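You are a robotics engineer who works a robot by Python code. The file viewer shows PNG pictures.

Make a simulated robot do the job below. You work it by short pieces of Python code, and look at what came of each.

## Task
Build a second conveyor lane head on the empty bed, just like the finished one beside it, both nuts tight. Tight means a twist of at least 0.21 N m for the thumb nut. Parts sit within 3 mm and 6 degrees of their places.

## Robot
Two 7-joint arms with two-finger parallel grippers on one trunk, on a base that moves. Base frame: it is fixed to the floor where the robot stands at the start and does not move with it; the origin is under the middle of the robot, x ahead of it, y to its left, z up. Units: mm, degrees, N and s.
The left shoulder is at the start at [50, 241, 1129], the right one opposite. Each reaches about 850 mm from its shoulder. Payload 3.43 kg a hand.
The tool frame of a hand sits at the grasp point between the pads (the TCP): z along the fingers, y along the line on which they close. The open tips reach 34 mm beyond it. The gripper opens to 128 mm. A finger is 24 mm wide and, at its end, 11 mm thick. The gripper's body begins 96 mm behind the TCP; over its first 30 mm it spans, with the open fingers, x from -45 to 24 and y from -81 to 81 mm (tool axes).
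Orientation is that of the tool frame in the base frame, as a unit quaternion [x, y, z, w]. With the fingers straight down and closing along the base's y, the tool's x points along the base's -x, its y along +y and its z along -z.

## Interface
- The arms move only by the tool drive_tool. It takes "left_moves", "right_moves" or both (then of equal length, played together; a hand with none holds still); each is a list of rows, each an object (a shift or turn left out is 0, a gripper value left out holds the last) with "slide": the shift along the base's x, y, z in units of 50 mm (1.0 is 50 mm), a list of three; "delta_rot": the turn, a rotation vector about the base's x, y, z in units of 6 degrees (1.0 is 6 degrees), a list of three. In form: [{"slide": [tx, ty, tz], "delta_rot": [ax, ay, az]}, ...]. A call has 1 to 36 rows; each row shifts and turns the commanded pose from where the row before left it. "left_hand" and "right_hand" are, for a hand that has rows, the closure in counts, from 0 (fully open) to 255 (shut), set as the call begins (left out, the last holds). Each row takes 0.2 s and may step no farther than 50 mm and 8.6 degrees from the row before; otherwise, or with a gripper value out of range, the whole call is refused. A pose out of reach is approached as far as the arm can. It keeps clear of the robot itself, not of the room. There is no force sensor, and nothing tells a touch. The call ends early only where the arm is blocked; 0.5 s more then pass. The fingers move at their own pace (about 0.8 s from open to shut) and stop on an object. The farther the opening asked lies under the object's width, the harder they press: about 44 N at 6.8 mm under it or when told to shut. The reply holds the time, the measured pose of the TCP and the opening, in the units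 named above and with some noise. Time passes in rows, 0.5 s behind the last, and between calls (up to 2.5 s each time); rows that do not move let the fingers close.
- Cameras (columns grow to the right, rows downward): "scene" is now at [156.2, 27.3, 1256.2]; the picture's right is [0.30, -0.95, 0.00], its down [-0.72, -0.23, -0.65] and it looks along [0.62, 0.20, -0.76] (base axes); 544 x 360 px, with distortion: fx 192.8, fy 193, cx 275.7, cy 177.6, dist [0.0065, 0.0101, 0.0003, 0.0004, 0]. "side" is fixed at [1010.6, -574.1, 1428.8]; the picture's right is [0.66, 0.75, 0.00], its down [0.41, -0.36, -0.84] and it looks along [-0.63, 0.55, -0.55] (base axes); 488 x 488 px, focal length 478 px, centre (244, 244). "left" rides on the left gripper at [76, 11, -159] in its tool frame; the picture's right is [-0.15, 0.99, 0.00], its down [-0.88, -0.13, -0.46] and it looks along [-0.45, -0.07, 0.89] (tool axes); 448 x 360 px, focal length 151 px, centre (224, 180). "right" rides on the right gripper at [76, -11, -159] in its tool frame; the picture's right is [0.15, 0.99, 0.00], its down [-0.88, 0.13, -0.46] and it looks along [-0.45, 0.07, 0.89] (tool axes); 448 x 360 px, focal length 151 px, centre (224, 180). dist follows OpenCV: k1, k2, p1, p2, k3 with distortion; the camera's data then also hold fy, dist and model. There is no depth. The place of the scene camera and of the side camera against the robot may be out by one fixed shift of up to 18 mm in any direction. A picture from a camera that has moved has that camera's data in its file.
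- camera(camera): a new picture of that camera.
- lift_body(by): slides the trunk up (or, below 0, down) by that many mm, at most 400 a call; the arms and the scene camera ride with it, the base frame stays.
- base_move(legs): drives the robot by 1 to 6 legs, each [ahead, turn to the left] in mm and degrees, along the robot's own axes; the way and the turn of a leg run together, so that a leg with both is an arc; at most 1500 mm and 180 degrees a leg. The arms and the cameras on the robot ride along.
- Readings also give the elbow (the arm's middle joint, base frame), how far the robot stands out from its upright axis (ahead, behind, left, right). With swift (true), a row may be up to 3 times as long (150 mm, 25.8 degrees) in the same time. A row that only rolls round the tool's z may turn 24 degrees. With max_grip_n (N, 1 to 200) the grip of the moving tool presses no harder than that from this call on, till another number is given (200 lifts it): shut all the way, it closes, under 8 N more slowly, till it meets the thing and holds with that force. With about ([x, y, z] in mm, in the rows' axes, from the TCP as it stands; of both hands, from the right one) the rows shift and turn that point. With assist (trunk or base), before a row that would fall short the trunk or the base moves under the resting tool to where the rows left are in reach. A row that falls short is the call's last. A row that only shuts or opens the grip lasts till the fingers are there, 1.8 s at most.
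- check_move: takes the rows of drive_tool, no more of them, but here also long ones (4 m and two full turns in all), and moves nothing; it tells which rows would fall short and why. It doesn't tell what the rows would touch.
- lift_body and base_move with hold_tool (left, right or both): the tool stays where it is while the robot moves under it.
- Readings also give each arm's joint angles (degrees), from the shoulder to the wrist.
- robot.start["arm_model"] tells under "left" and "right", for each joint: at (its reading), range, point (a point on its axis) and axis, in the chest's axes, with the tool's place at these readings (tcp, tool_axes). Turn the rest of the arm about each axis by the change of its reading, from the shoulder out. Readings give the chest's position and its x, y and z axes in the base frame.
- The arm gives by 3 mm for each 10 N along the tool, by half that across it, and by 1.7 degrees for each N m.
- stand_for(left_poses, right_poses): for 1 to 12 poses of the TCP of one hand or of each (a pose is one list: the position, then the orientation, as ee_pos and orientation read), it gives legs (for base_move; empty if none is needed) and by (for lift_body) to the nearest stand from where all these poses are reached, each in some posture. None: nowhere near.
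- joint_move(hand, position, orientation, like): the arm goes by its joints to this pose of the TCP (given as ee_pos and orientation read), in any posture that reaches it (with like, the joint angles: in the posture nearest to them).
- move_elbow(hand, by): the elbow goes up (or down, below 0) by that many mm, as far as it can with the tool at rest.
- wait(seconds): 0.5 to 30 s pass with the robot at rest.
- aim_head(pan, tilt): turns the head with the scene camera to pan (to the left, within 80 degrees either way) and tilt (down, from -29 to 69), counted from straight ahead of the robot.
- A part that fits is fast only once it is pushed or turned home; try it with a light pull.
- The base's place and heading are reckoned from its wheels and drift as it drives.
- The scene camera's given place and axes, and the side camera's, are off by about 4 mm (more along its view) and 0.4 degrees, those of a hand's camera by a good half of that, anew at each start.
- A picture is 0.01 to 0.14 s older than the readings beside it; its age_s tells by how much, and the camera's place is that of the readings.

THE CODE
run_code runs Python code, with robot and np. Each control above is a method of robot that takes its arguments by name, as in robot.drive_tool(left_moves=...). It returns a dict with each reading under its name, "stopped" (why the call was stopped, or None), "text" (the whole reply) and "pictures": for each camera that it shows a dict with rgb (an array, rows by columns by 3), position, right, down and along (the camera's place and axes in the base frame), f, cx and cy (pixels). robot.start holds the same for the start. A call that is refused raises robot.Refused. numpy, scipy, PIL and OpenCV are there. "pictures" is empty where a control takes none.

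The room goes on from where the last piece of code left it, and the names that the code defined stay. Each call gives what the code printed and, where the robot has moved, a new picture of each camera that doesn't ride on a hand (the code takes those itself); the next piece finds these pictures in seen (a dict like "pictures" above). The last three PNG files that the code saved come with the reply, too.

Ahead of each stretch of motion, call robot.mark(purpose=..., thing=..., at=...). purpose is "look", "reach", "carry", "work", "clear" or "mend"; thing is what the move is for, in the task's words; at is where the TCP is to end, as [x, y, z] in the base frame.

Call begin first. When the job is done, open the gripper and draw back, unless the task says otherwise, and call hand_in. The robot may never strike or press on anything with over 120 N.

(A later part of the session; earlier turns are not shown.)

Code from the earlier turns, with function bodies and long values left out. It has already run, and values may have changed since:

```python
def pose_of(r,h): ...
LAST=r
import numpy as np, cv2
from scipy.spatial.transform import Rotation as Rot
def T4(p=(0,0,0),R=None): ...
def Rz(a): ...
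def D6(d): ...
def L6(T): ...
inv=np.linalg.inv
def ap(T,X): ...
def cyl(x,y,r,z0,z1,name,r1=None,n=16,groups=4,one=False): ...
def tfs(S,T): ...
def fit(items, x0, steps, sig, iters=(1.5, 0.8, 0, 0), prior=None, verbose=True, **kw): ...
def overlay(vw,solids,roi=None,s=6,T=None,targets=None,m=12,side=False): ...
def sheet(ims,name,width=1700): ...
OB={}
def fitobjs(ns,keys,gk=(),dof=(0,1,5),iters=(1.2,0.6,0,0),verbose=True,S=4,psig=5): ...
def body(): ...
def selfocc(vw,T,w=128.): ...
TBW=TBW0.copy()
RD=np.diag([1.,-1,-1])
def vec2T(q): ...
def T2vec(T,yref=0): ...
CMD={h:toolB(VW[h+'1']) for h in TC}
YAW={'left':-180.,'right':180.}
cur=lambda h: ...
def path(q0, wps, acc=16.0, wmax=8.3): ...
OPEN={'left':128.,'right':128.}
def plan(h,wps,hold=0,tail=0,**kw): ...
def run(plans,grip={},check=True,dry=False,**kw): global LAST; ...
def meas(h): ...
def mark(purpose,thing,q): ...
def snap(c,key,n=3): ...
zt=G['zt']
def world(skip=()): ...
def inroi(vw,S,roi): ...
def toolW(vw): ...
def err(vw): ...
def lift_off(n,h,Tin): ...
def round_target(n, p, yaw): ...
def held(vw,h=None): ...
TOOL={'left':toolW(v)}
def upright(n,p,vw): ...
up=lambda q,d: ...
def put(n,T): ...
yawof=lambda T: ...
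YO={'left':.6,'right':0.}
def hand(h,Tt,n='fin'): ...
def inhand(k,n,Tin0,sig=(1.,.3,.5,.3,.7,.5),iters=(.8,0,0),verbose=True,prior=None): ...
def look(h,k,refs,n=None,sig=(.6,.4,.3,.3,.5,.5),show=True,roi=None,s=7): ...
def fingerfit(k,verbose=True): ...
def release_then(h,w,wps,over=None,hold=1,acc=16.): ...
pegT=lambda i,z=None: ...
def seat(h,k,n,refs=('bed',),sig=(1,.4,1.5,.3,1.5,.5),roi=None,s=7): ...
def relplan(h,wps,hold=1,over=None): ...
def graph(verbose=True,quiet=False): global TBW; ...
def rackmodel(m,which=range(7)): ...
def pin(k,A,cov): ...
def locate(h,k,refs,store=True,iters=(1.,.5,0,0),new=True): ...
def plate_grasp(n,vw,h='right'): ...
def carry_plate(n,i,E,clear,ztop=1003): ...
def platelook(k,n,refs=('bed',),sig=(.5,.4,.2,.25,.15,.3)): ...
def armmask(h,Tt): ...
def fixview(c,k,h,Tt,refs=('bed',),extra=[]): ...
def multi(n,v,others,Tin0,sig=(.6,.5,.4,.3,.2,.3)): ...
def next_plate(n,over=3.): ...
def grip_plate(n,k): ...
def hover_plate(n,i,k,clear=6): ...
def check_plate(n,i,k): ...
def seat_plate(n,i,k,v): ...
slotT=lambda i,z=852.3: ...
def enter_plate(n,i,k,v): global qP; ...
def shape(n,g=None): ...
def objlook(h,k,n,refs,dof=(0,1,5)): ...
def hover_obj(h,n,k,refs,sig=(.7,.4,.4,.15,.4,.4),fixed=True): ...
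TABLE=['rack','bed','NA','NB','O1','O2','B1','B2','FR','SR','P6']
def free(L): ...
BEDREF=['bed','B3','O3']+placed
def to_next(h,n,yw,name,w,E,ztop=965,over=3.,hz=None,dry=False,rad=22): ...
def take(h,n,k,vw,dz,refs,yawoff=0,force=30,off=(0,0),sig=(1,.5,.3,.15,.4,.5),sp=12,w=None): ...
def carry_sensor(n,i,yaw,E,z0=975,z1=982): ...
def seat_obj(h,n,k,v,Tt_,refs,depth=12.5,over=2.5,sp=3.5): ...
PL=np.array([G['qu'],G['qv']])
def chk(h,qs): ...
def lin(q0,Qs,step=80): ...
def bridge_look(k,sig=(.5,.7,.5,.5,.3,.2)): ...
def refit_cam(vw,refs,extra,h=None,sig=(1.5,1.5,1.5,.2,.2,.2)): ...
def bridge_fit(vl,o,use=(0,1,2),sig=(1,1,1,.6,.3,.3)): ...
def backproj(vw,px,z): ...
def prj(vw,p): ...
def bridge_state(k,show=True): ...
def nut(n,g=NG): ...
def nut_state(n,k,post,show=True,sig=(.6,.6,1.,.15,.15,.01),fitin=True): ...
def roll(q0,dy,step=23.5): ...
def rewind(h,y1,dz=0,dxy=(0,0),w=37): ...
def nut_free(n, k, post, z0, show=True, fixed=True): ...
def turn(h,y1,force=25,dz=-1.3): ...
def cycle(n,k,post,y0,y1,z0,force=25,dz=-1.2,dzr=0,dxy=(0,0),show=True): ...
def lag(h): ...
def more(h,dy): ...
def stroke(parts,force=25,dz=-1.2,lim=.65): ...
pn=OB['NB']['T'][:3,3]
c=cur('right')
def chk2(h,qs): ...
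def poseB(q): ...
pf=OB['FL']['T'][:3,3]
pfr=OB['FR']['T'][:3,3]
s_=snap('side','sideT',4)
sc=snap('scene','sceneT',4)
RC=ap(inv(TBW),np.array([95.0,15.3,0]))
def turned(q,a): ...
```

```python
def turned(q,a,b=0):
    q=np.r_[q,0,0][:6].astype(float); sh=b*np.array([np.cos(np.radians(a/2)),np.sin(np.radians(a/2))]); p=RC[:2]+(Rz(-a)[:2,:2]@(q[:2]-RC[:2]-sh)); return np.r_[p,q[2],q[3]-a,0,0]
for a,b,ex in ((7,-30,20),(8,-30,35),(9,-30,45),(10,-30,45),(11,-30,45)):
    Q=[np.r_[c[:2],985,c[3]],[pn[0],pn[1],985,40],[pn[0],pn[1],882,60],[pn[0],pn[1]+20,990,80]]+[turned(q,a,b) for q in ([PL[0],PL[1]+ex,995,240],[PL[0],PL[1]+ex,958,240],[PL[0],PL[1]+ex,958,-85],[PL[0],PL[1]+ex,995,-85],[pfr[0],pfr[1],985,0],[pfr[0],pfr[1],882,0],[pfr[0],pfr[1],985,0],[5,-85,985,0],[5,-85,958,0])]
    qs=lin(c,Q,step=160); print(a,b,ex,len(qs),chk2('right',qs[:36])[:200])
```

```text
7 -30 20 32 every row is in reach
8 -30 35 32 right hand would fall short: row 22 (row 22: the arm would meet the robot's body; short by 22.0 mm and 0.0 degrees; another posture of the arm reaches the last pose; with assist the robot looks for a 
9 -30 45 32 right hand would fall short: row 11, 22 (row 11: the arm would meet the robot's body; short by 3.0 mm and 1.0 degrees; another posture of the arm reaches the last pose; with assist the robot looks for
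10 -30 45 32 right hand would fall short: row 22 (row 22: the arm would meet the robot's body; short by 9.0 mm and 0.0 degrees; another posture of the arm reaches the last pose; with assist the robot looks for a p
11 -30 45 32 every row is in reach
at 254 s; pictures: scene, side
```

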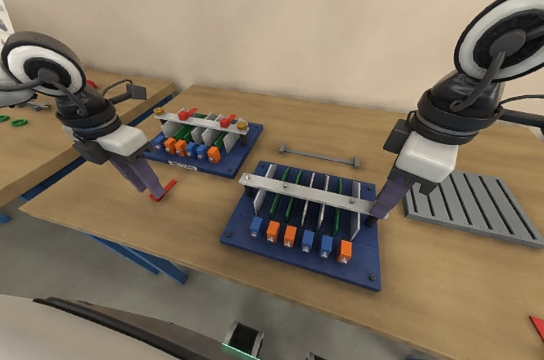

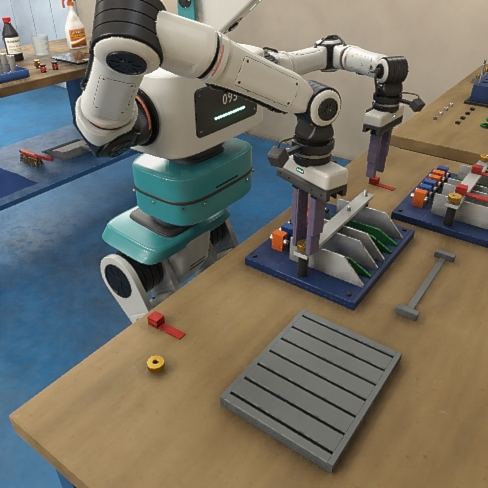

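```python
vl=locate('left','FLa',['mod']+BEDREF,store=False); fitobjs(['FL'],['FLa'],dof=(0,1,5),iters=(.8,0,0),psig=2)
sheet([overlay(vl,world()+hand('left',toolW(vl)),roi=(150,20,320,215),s=5,side=True)],'a.png',1900)
```

```text
FLa vision-arm [ 0.98  0.21 -1.05  0.11 -0.14 -0.04] sd [0.02 0.03 0.06 0.01 0.03 0.01] err [ 0.17  1.28 -2.46  0.22  0.08  0.09]
FL [-58.96 359.09 845.18   0.01  -0.01  -4.69] moved [ 0.06 -0.13 -0.33] sd [0.11 0.15 0.34]
at 254 s; pictures: a.png
```

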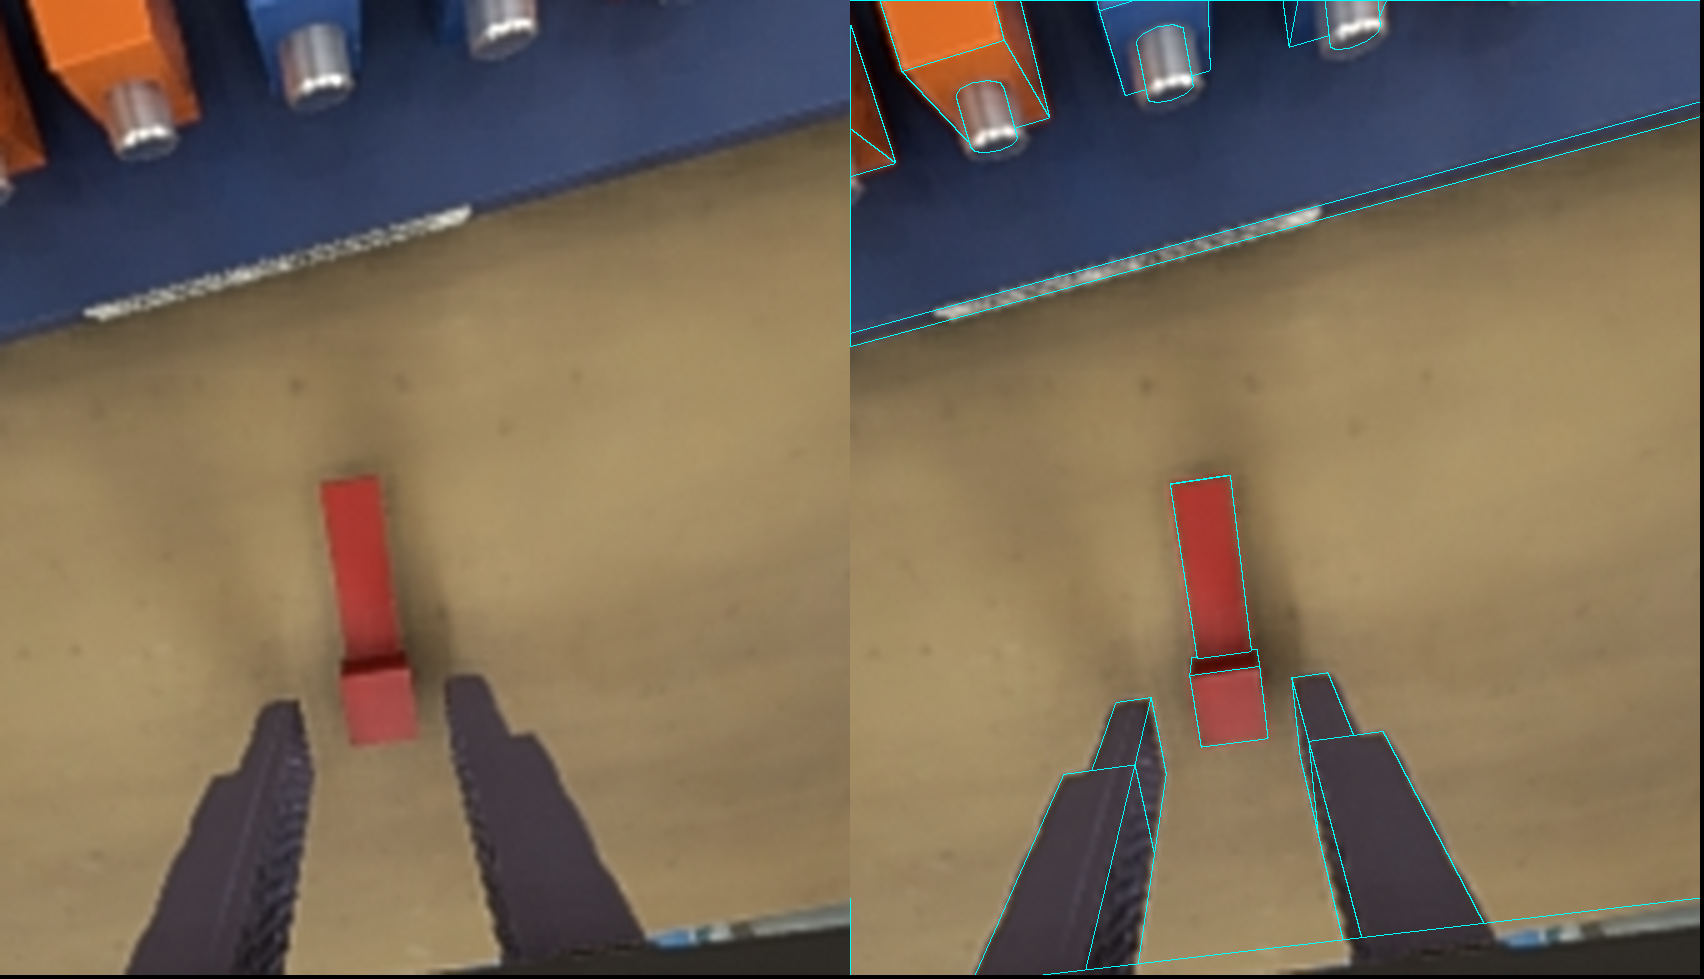

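```python
c=cur('right'); E=np.array([.5,-1.2,-1,0,0,0]); q=np.array([pn[0],pn[1],zt+14+12+34,62,0,0])-E
mark('reach','thumb nut',up(q,-22))
qs=[c]+path(c,[(np.r_[c[:2],992,c[3]+10,0,0],20,10),(np.r_[q[0]+8,q[1]+40,975,35,0,0],46,40),(q,22)])
r=run({'right':qs},grip={'right':40})
if r is not None:
    vr=locate('right','NBa',TABLE,store=False); fitobjs(['NB'],['NBa'],dof=(0,1),iters=(.8,0,0),psig=2)
    s_=snap('side','NBad',4)
    sheet([overlay(vr,world()+hand('right',toolW(vr)),roi=(140,60,330,215),s=5,side=True),overlay(s_,world(),targets=('NA_',),s=12,side=True,m=16)],'a.png',1900)
```

```text
right 25 rows t 260.2 stopped None cmd [ -66.96 -462.    906.42   62.      0.      0.  ] 
   read-cmd [ 2.41 -0.6   0.24  0.02 -0.36 -0.08] cam-cmd [ 2.79 -0.6  -0.58  0.08 -0.14 -0.01] open 40.5 j [125.8, 91.1, -121.1, 117.8, -88.7, 94.5, -35.9] chest [99.6, 11.0, 1123.4]
  NBa vision-arm [-0.71  0.81 -0.07 -0.05  0.27  0.15] sd [0.04 0.04 0.12 0.06 0.03 0.01] err [ 2.3   0.25 -0.64  0.22 -0.19  0.26]
NB [ -66.55 -462.83  845.44   -0.      0.     -0.06] moved [-0.09  0.37] sd [0.12 0.14]
at 260 s; pictures: scene, side, a.png
```

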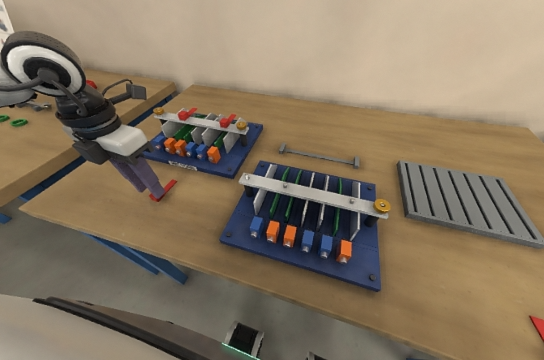

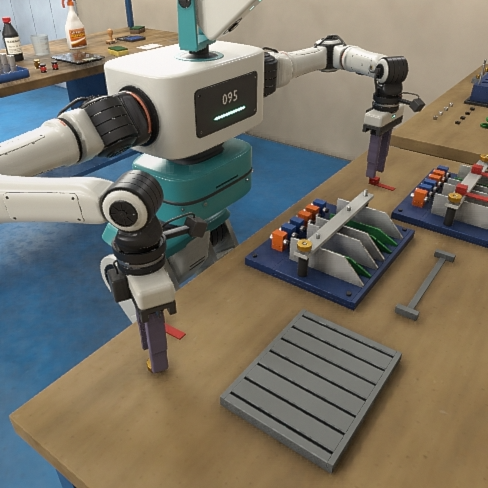

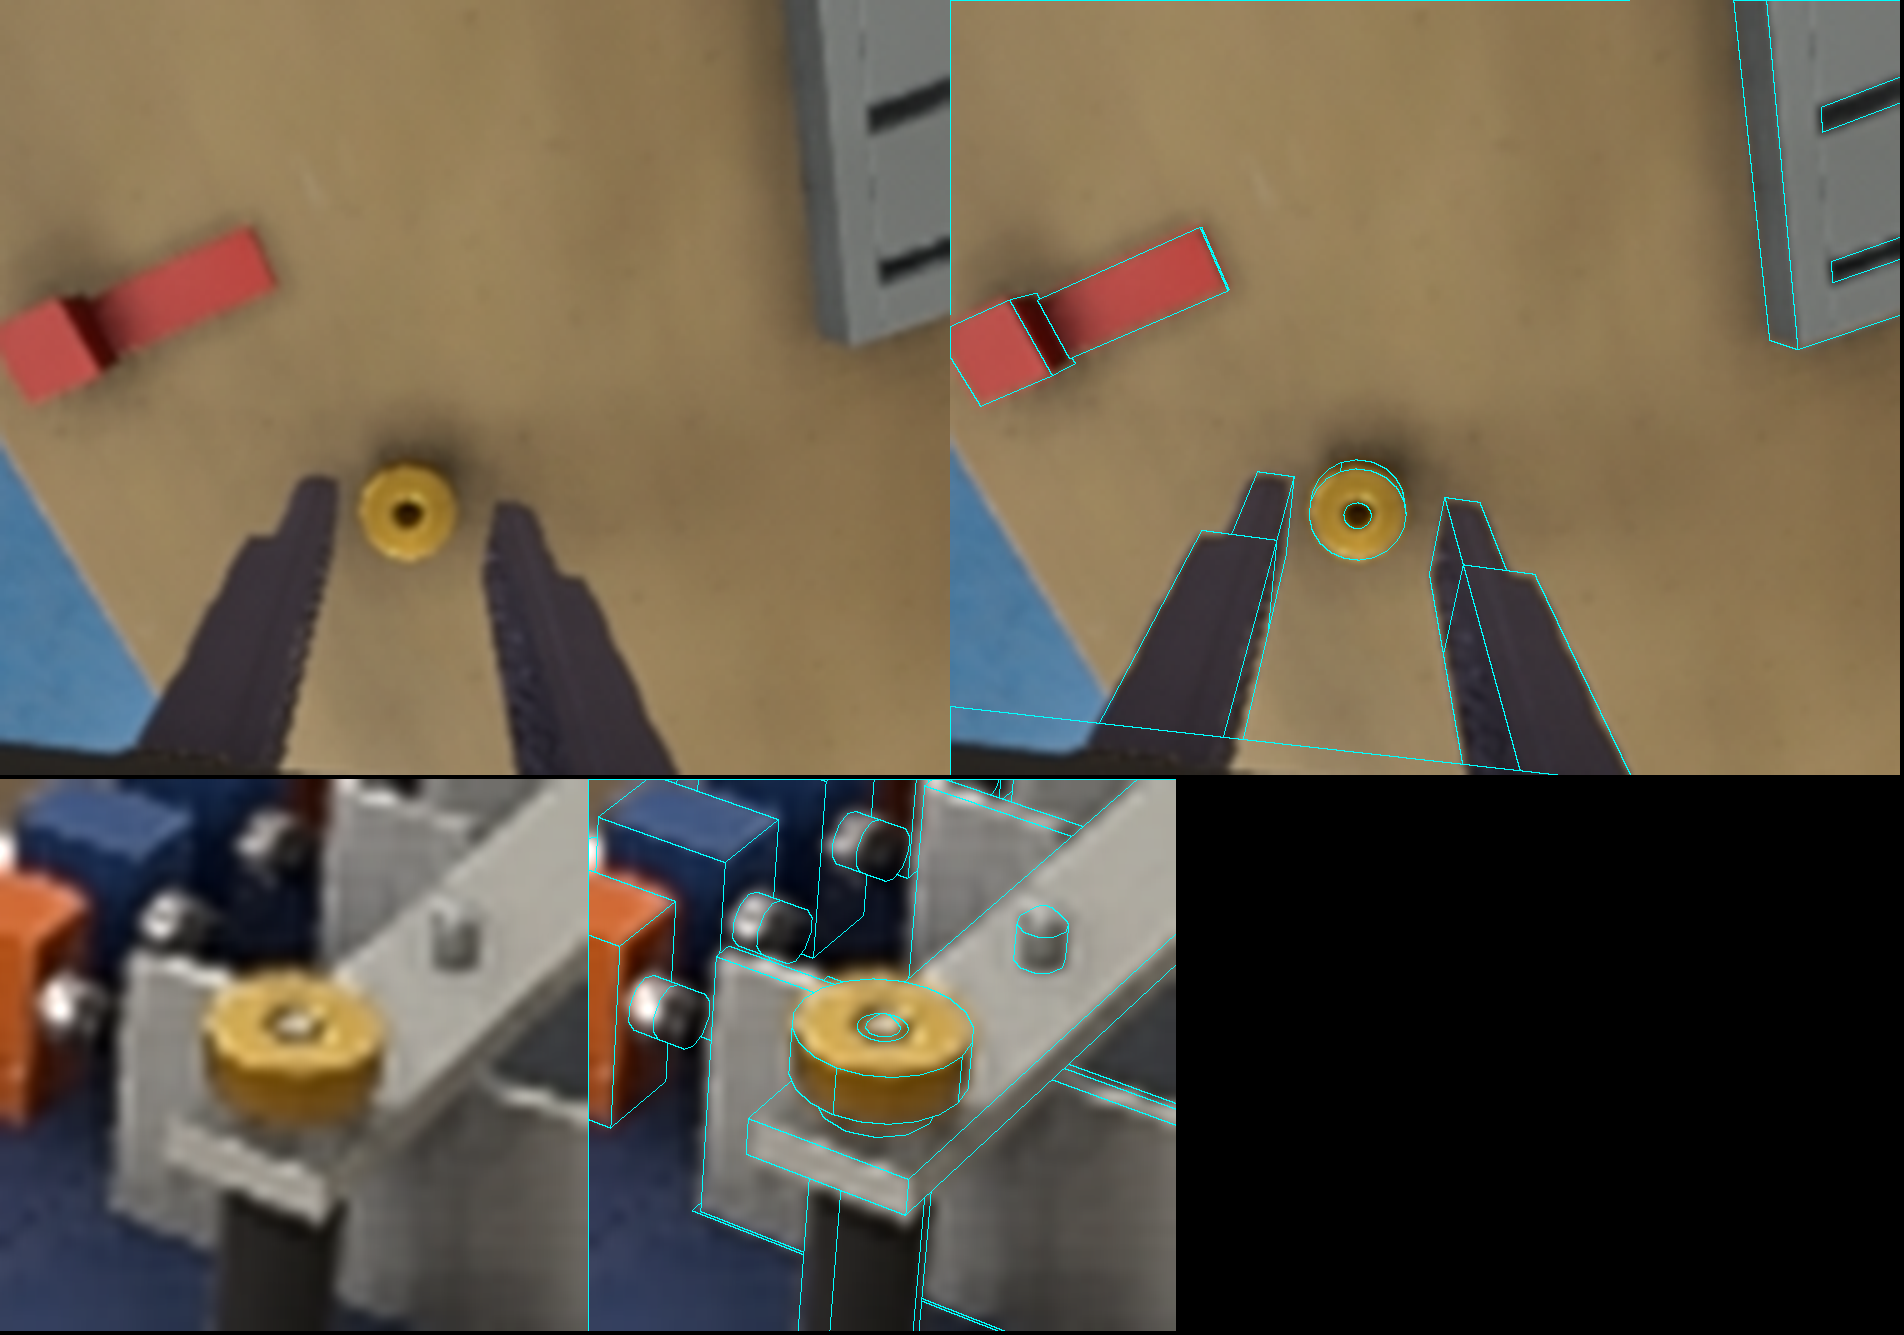

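```python
def grasp_q(h,n,vw,dz):
    T=OB[n]['T']; yw=T2vec(toolW(vw),YAW[h])[3] if OB[n]['kind']=='nut' else yawof(T)
    p=T[:3,3]-(Rz(yw)@RD)@[0,YO[h],0]; E_=err(vw); E_[4:]*=.5
    return np.array([p[0],p[1],zt+dz+34,yw,0,0]),E_
vl=locate('left','FLa2',['mod']+BEDREF,store=False)
tl,El=grasp_q('left','FL',vl,4); tr,Er=grasp_q('right','NB',vr,4)
r=run({'left':plan('left',[(tl-El,10)]),'right':plan('right',[(tr-Er,10)])})
vl=locate('left','FLb0',['mod']+BEDREF,store=False); vr=locate('right','NBb0',TABLE,store=False)
dl=T2vec(toolW(vl),YAW['left'])-tl; dr=T2vec(toolW(vr),YAW['right'])-tr; print(dl,dr)
cl=cur('left'); cr=cur('right')
for c_,d_ in ((cl,dl),(cr,dr)):
    if np.linalg.norm(d_[:2])>.8: c_[:2]-=d_[:2]
r=run({'left':[cl,cl,cl],'right':[cr,cr,cr]},grip={'left':0,'right':0},max_grip_n=25)
```

```text
FLa2 vision-arm [ 1.04  0.17 -1.13  0.1  -0.13 -0.06] sd [0.02 0.03 0.06 0.01 0.03 0.01] err [ 0.09  1.08 -2.45  0.19  0.07  0.1 ]
left 4 rows t 261.4 stopped None cmd [-59.06 358.   885.86  -4.88  -0.04  -0.05] 
   read-cmd [ 1.18  0.72 -2.59  0.28  0.14  0.32] cam-cmd [ 1.35 -0.03 -2.42  0.3  -0.07  0.25] open 38.0 j [85.4, 87.3, -85.4, 123.8, -90.1, 90.3, 32.7] chest [99.6, 11.0, 1123.4]
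right 4 rows t 261.4 stopped None cmd [ -69.38 -462.8   884.06   62.      0.1    -0.13] 
   read-cmd [ 0.21  0.72 -0.4  -0.14 -0.45  0.05] cam-cmd [ 0.13  0.03 -0.38 -0.07 -0.42  0.13] open 40.5 j [123.1, 92.1, -122.5, 118.8, -91.0, 91.1, -35.6] chest [99.6, 11.0, 1123.4]
  FLb0 vision-arm [ 0.3   0.97 -0.23  0.17 -0.15 -0.09] sd [0.02 0.03 0.05 0.01 0.02 0.01] err [ 1.53  0.8  -2.65  0.21  0.1   0.1 ]
  NBb0 vision-arm [ 0.26  1.59 -0.77 -0.26  0.13  0.17] sd [0.04 0.04 0.11 0.06 0.03 0.01] err [ 0.5   1.82 -1.15  0.11 -0.68  0.25]
[ 1.44 -0.28 -0.2   0.02  0.06  0.05] [-1.8   1.57 -0.5  -0.12 -0.58  0.12]
left 3 rows t 262.5 stopped None cmd [-60.49 358.28 885.86  -4.88  -0.04  -0.05] 
   read-cmd [ 0.89  0.52 -3.18  0.28  0.12  0.2 ] cam-cmd [ 0.49 -0.82 -2.75  0.2   0.09  0.19] open 19.6 j [85.3, 87.5, -85.3, 124.2, -90.2, 90.2, 32.7] chest [99.6, 10.9, 1123.4]
right 3 rows t 262.5 stopped None cmd [ -67.58 -464.37  884.06   62.      0.1    -0.13] 
   read-cmd [ 2.21 -0.42  1.09  0.02  0.01  0.13] cam-cmd [ 2.02  1.55 -1.36 -0.01  0.16  0.25] open 27.1 j [123.0, 91.8, -122.5, 117.7, -90.4, 90.9, -36.5] chest [99.6, 10.9, 1123.4]
at 262 s; pictures: scene, side
```

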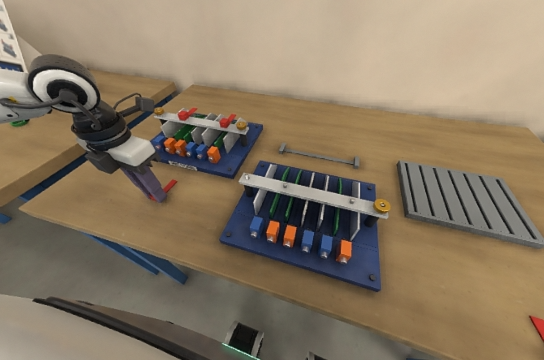

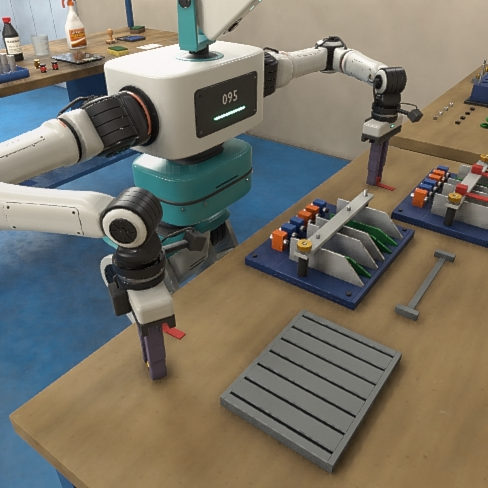

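```python
def ingrip(h,n,k,refs,sig):
    v=locate(h,k,[m for m in refs if m!=n],store=False); Tin=inv(toolW(v))@OB[n]['T']; print('  expected',Tin[:3,3],L6(T4(R=RD)@Tin)[3:])
    Tin[1,3]=YO[h]; lift_off(n,h,Tin); Tin=inhand(k,n,Tin,sig=sig); OB[n]['Tin']=Tin; TOOL[h]=toolW(v); return v
vl=ingrip('left','FL','FLb',['mod']+BEDREF,(1,.5,.3,.15,.3,.6)); vr=ingrip('right','NB','NBb',TABLE,(1,.7,.3,.15,.15,.01)); TABLE.remove('NB')
sheet([overlay(vl,world()+held(vl,'left')+hand('left',toolW(vl)),roi=(185,100,265,190),s=10,side=True),overlay(vr,world()+held(vr,'right')+hand('right',toolW(vr)),roi=(185,125,265,190),s=10,side=True)],'a.png',1900)
print(OPEN)
```

```text
FLb vision-arm [ 0.98  0.92  0.1   0.02 -0.15 -0.15] sd [0.02 0.03 0.05 0.01 0.02 0.01] err [ 1.35  0.08 -2.65  0.05  0.11  0.03]
  expected [ 0.11 -0.69 38.03] [-0.06 -0.    0.14]
 fit [ 0.05 -0.13  0.11  0.02 -0.12 -0.02] sd [0.17 0.11 0.28 0.15 0.29 0.25] last 0.15 [(3.2, 820)]
 in hand FL [ 0.19  0.12 37.98] rot [-0.04 -0.12  0.12]
  NBb vision-arm [-1.07 -0.25  0.18 -0.12  0.21  0.07] sd [0.05 0.05 0.12 0.06 0.04 0.02] err [ 1.11  1.4  -1.18  0.07  0.04  0.46]
  expected [ 0.11  0.08 37.44] [ -0.3   -0.22 -62.12]
 fit [-0.4   0.28  0.   -0.01 -0.01  0.  ] sd [0.12 0.17 0.29 0.15 0.15 0.01] last 0.04 [(4.6, 469)]
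 in hand NB [ 0.16  0.11 37.44] rot [ -0.31  -0.22 -62.12]
{'left': 19.6, 'right': 27.1}
at 262 s; pictures: a.png
```

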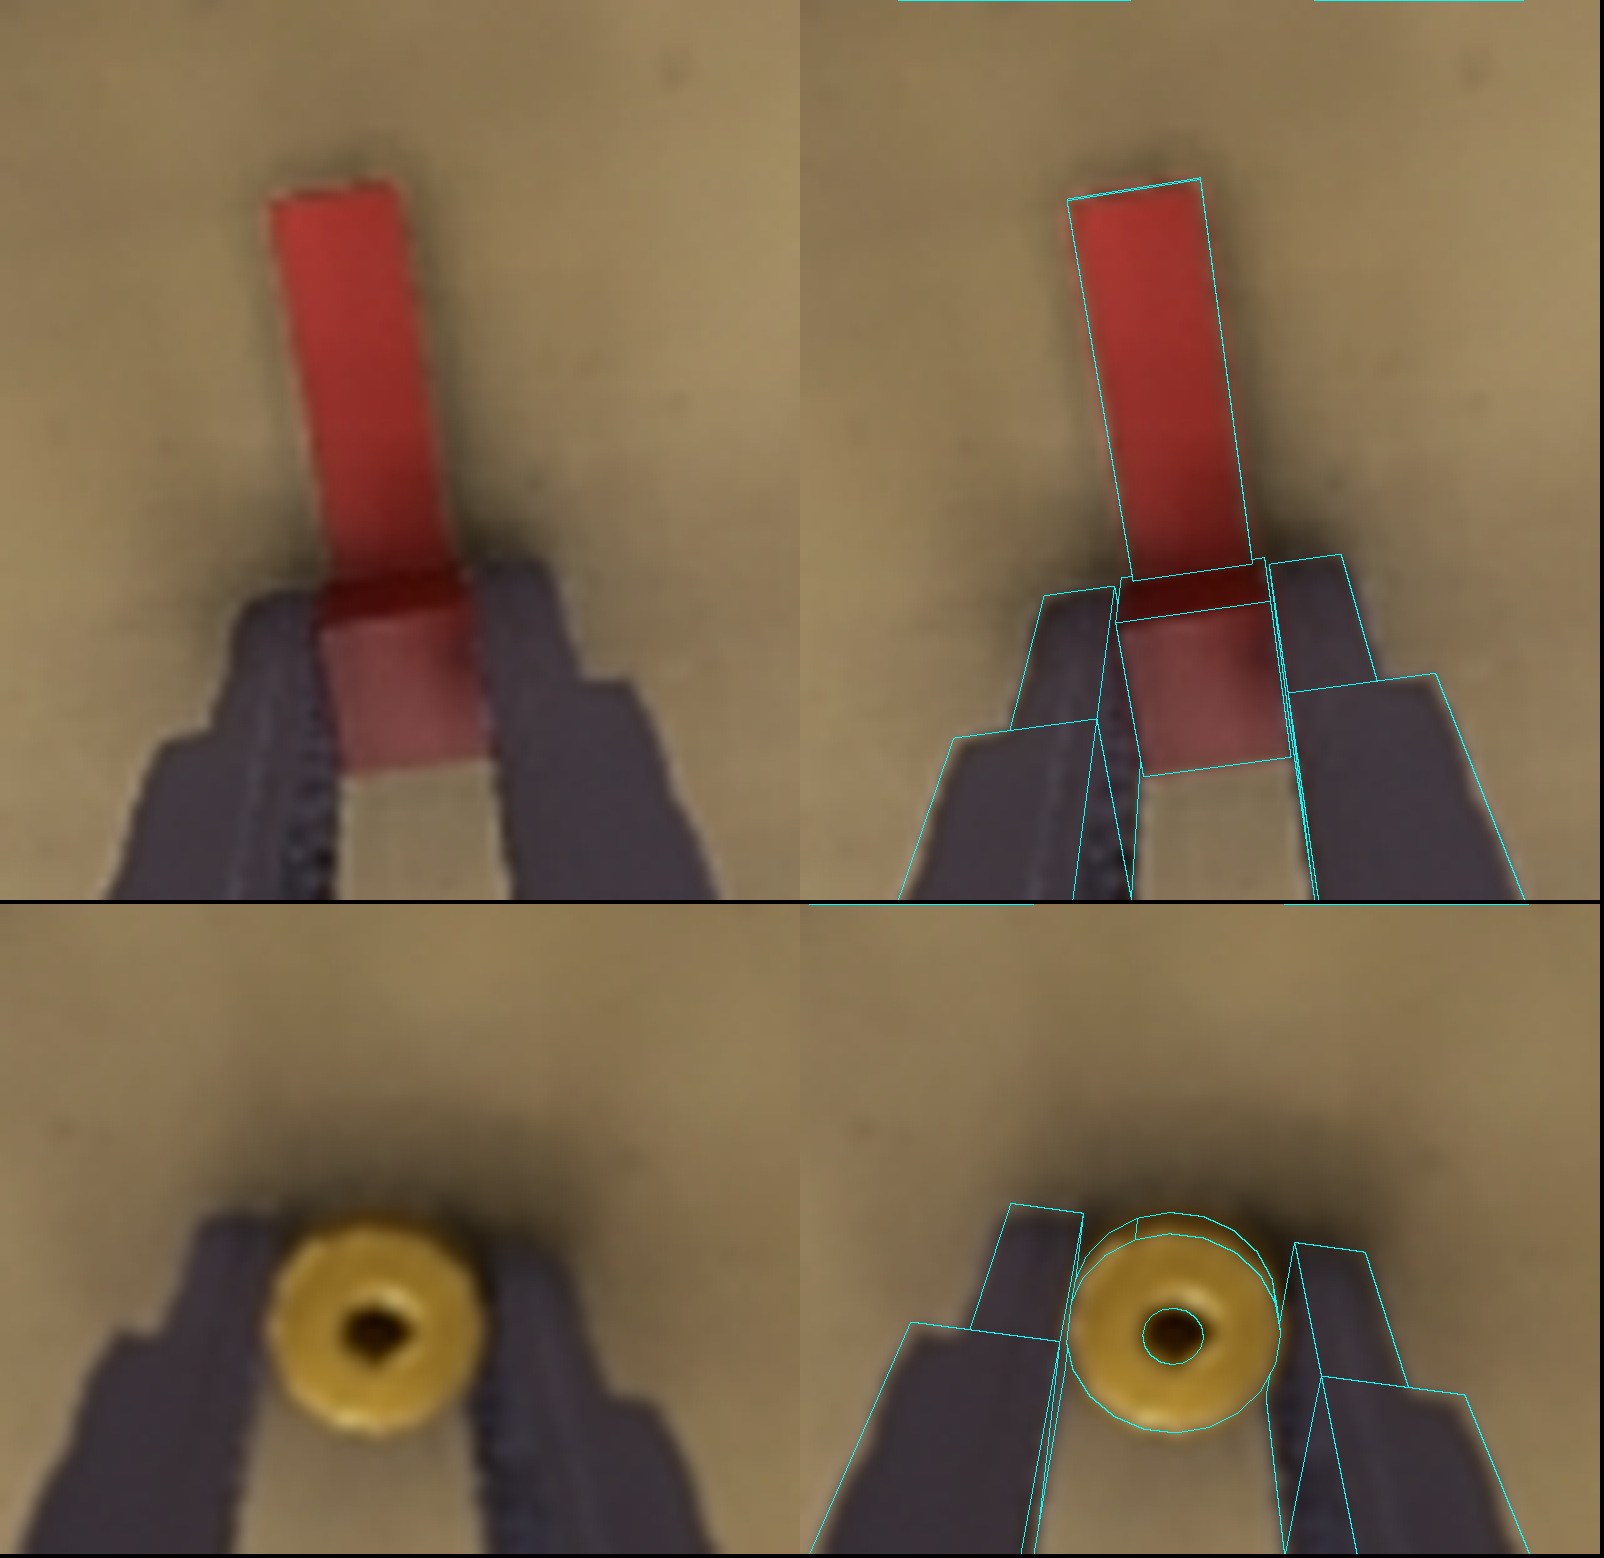

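```python
cl=cur('left'); cr=cur('right'); A_,B_=9.5,-30
YW=240.
qpost=np.array([PL[0],PL[1],995,YW,0,0]); qt=turned(qpost,A_,B_); print(qt)
mark('carry','thumb nut',up(qpost,-30))
pr=plan('right',[(np.r_[cr[0]+5,cr[1]+25,992,cr[3]+28,0,0],32,45),(qt,46)])
pl=plan('left',[(np.r_[cl[:2],985,cl[3],0,0],20)])
print(len(pr),[np.round(q_[:4]) for q_ in pr[:9]])
r=run({'left':pl,'right':pr})
print(r['text'] if r else None)
```

```text
[ 55.13  64.65 995.   230.5    0.     0.  ]
23 [array([ -67., -463.,  890.,   64.]), array([ -66., -459.,  909.,   68.]), array([ -65., -452.,  938.,   76.]), array([ -63., -444.,  968.,   84.]), array([ -60., -428.,  987.,   92.]), array([ -54., -402.,  992.,  101.]), array([ -47., -372.,  992.,  109.]), array([ -40., -342.,  993.,  117.]), array([ -33., -313.,  993.,  125.])]
left 23 rows t 267.6 stopped None cmd [-60.49 358.28 985.    -4.88   0.     0.  ] 
   read-cmd [ 0.97  0.92 -2.62  0.28 -0.05  0.06] cam-cmd [ 2.17  1.29 -1.78  0.16  0.01  0.01] open 18.9 j [94.0, 84.5, -74.0, 120.8, -79.1, 106.9, 34.0] chest [100.2, 11.8, 1122.0]
right 23 rows t 267.6 stopped None cmd [ 55.13  64.65 995.   230.5    0.     0.  ] 
   read-cmd [ 1.65  0.37 -1.5   0.23  0.1  -0.01] cam-cmd [ 1.58 -0.42 -0.39  0.43  0.04  0.05] open 26.4 j [108.6, -7.2, -94.8, 64.2, -70.4, 91.6, -160.7] chest [100.2, 11.8, 1122.0]
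time_s: 267.6
left_ee_pos: [347.0, 461.5, 986.9]
left_orientation: [0.997, 0.072, 0.0, 0.0]
left_opening: 18.9
left_joint angles: [94.0, 84.5, -74.0, 120.8, -79.1, 106.9, 34.0]
left_elbow: [81.5, 566.0, 1131.6]
right_ee_pos: [525.9, 200.6, 997.9]
right_orientation: [-0.527, 0.85, 0.001, 0.001]
right_opening: 26.4
right_joint angles: [108.6, -7.2, -94.8, 64.2, -70.4, 91.6, -160.7]
right_elbow: [467.5, -96.2, 1217.6]
left joints allow a turn about the tool's z of: [200.0, -130.0]
right joints allow a turn about the tool's z of: [250.0, -10.0]
trunk travel left (down, up): [-295.0, 106.0]
robot x, y, heading: [95.0, 15.2, 12.1]
stands out: [521.0, 280.0, 611.0, 298.0]
chest position: [100.2, 11.8, 1122.0]
chest axes: [[0.9777, 0.21, -0.0001], [-0.21, 0.9777, 0.0001], [0.0001, -0.0001, 1.0]]
head pan, tilt: [17.6, 49.1]
at 268 s; pictures: scene, side
```

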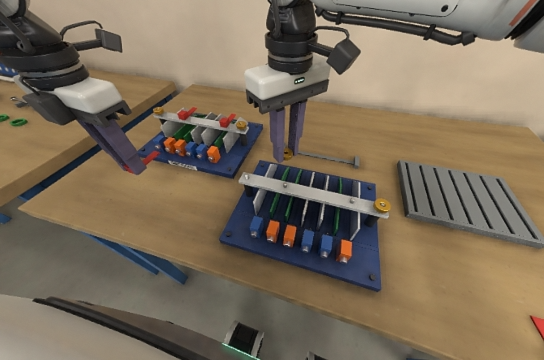

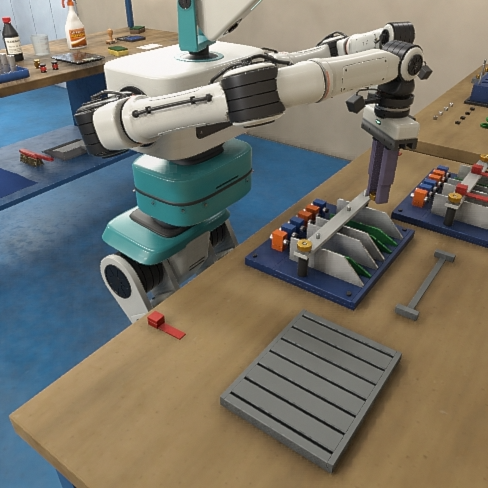

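```python
r0=LAST
vr0=locate('right','NBt0',BEDREF+['mod'],store=False); Er0=err(vr0)
vl0=locate('left','FLt0',BEDREF+['mod'],store=False); El0=err(vl0)
rb=robot.base_move(legs=[[B_,A_]]); print(rb['text'])
```

```text
NBt0 vision-arm [-1.15  0.04 -0.51 -0.5  -0.5   0.05] sd [0.03 0.02 0.06 0.02 0.02 0.01] err [ 0.04  0.   -0.91  0.47 -0.45 -0.45]
  FLt0 vision-arm [-0.88 -0.48 -1.06 -0.06 -0.27 -0.06] sd [0.03 0.03 0.06 0.01 0.02 0.01] err [ 1.08  0.85 -2.83  0.1  -0.06 -0.26]
time_s: 268.9
left_ee_pos: [240.6, 486.0, 986.4]
left_orientation: [0.988, 0.153, 0.0, 0.0]
left_opening: 18.9
left_joint angles: [94.3, 84.9, -75.2, 121.2, -79.5, 106.1, 33.9]
left_elbow: [-38.9, 549.0, 1136.2]
right_ee_pos: [459.6, 257.6, 998.0]
right_orientation: [-0.594, 0.804, 0.002, 0.0]
right_opening: 26.4
right_joint angles: [108.1, -7.1, -95.1, 64.7, -70.6, 91.1, -160.3]
right_elbow: [451.4, -41.6, 1223.1]
trunk travel left (down, up): [-298.0, 103.0]
robot x, y, heading: [66.7, 2.6, 21.1]
stands out: [521.0, 280.0, 611.0, 297.0]
chest position: [70.5, 3.0, 1127.3]
chest axes: [[0.9312, 0.3646, 0.0], [-0.3646, 0.9312, -0.0003], [-0.0001, 0.0003, 1.0]]
head pan, tilt: [17.6, 49.1]
at 269 s; pictures: scene, side
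```

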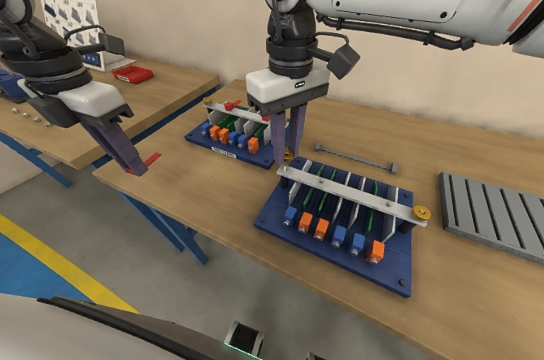

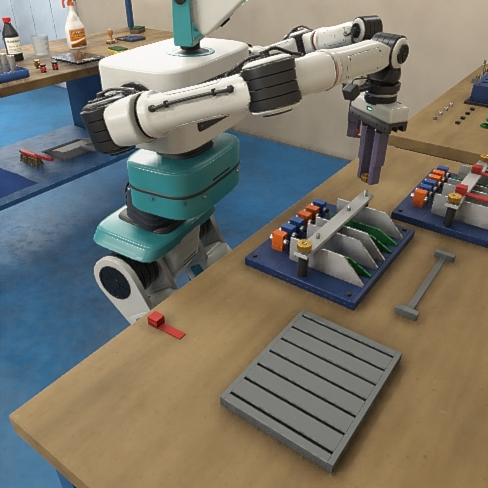

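```python
def chestT(r):
    A=np.array(r['chest axes'],float); a=np.degrees(np.arctan2(A[0,1],A[0,0])); p=r['chest position']; return T4([p[0],p[1],0],Rz(a))
Dl=chestT(rb)@inv(chestT(r0)); LAST=rb
for h in ('left','right'):
    CMD[h]=Dl@CMD[h]; YAW[h]+=9.3; OPEN[h]=rb[h+'_opening']
    print(h,cur(h),'read-cmd',T2vec(inv(TBW)@T4(*pose_of(rb,h)),YAW[h])-cur(h),'cam-cmd',meas(h)-cur(h))
def locate_wide(h,k,refs):
    v=snap(h,k); TOOL[h]=toolW(v); T0=v.T.copy(); A=T4(toolW(v)[:3,3]+[0,0,-45]); Th=held(v,h); base=inroi(v,world(),(-30,-30,480,300))
    def build(x):
        T=A@D6(x)@inv(A)@T0; return T,base+tfs(Th,T@inv(T0))+selfocc(v,T)
    x,cov=fit([(v,build,tuple(r+'_' for r in refs))],np.zeros(6),[.4,.4,.6,.2,.2,.15],[8,8,1.5,.15,.15,1.],iters=(3,2.2,1.5,1.,.5,0,0),verbose=False,S=3); v.T=build(x)[0]; TOOL[h]=toolW(v)
    print(k,x,'err',err(v)); return v
vr=locate_wide('right','NBt1',BEDREF+['mod']); vl=locate_wide('left','FLt1',BEDREF+['mod'])
sheet([overlay(vr,world()+held(vr,'right')+hand('right',toolW(vr)),roi=(0,0,448,240),s=4),overlay(vl,world()+held(vl,'left')+hand('left',toolW(vl)),roi=(0,0,448,240),s=4)],'a.png',1900)
```

```text
left [-157.39  406.01  985.06    4.38    0.01    0.01] read-cmd [-0.41  0.77 -3.12  0.36 -0.06  0.05] cam-cmd [ 1.45 -0.35 -3.68  0.26 -0.05  0.01]
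right [  3.98 134.81 995.   239.76   0.01   0.01] read-cmd [ 0.86  0.55 -1.4   0.29  0.15  0.14] cam-cmd [ 1.27  0.02 -1.2   0.26  0.03  0.06]
NBt1 [-0.32  0.45 -0.93 -0.11 -0.13 -0.05] err [ 0.85  0.55 -2.13  0.22 -0.08 -0.07]
FLt1 [-0.33  4.42  0.05 -0.48 -0.12 -0.12] err [ 1.01  4.45 -3.63  0.14 -0.53 -0.12]
at 269 s; pictures: a.png
```

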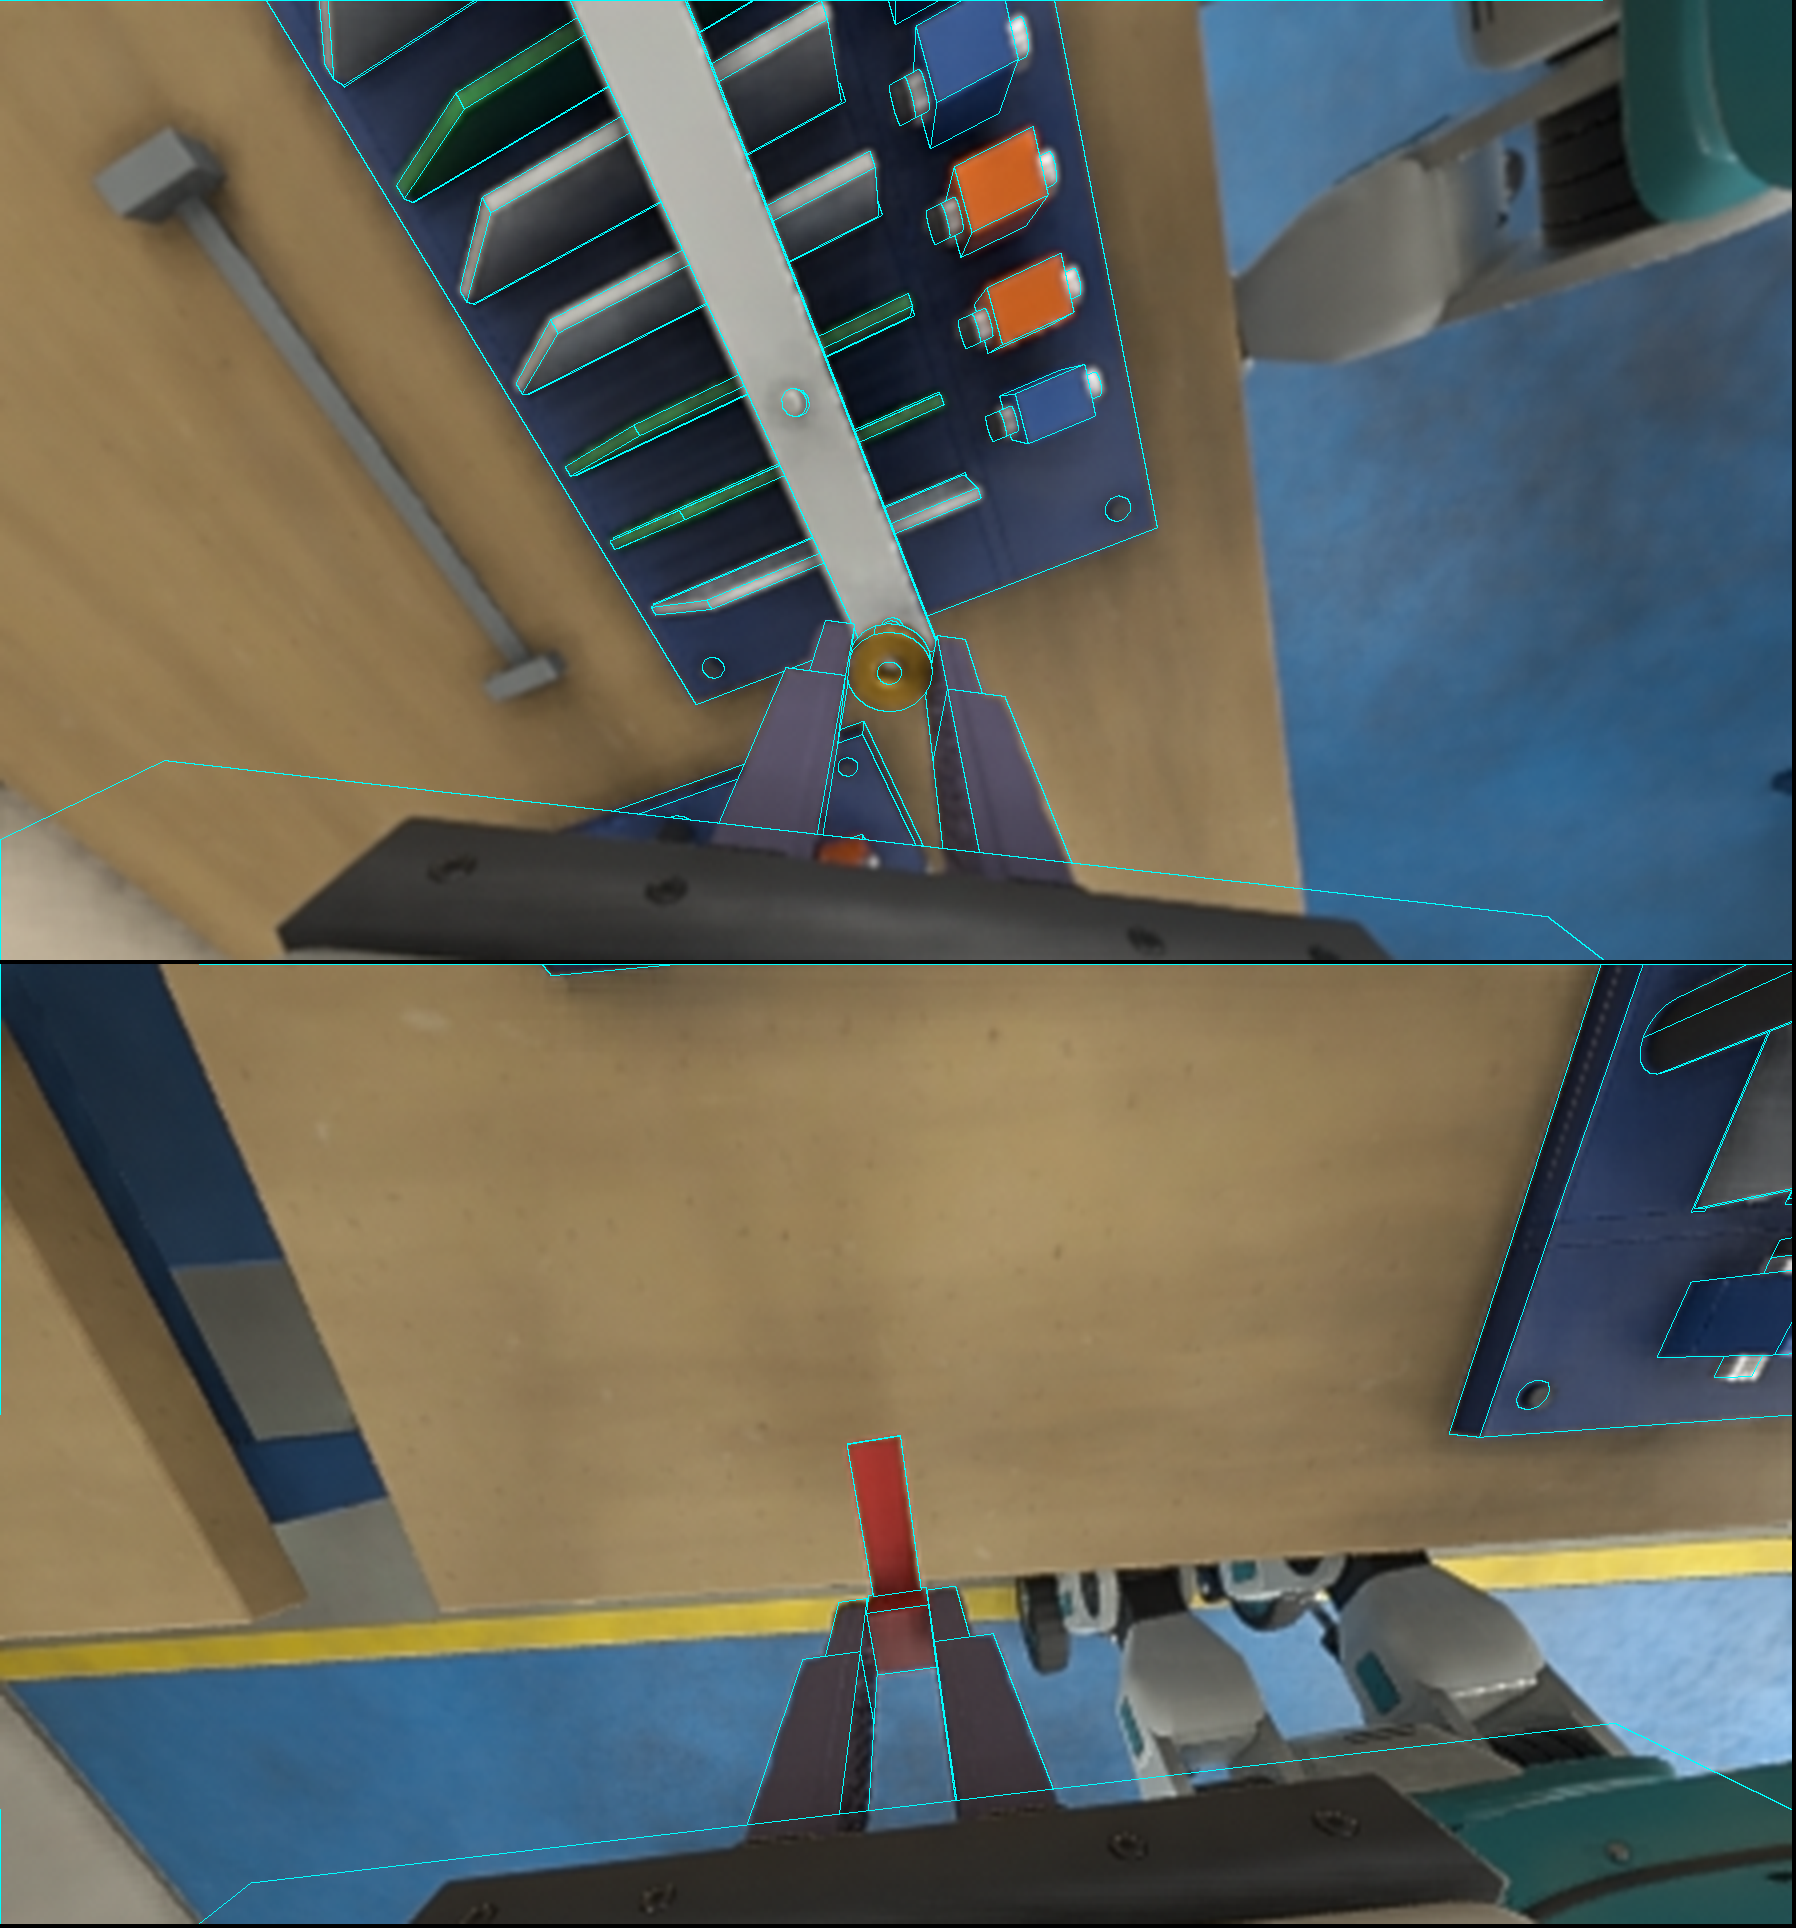

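```python
c=cur('right'); q=round_target('NB',[PL[0],PL[1],940.8],240); q[4:]=0; E_=err(vr); E_[3:]=0; print(q,E_)
r=run({'right':plan('right',[(q-E_,9)])})
if r is not None: v=hover_obj('right','NB','NB',BEDREF,sig=(.6,.6,.3,.15,.15,.01))
```

```text
[  4.83 137.23 978.24 240.     0.     0.  ] [ 0.85  0.55 -2.13  0.    0.    0.  ]
right 3 rows t 269.9 stopped None cmd [  3.99 136.68 980.37 240.     0.     0.  ] 
   read-cmd [ 1.09  0.66 -1.28  0.05  0.1   0.  ] cam-cmd [ 1.21  1.5  -1.61  0.12  0.1   0.08] open 26.4 j [106.8, -7.4, -95.9, 65.0, -71.5, 89.8, -159.9] chest [70.5, 2.7, 1127.3]
  NBc vision-arm [-0.08 -0.42 -0.88 -0.42 -0.05 -0.13] sd [0.03 0.02 0.07 0.03 0.02 0.01] err [ 1.09  1.41 -2.49 -0.   -0.32  0.03]
 fit [ 0.75  0.74 -0.24 -0.01 -0.01  0.  ] sd [0.16 0.19 0.24 0.15 0.15 0.01] last 0.17 [(4.2, 470), (5.6, 189), (5.3, 141)]
  multi: in hand [ 1.17  0.44 37.68] [ -0.32  -0.23 -62.12] at [  4.09 137.08 940.21   0.57   0.26 177.87]
at 270 s; pictures: scene, side, a.png
```

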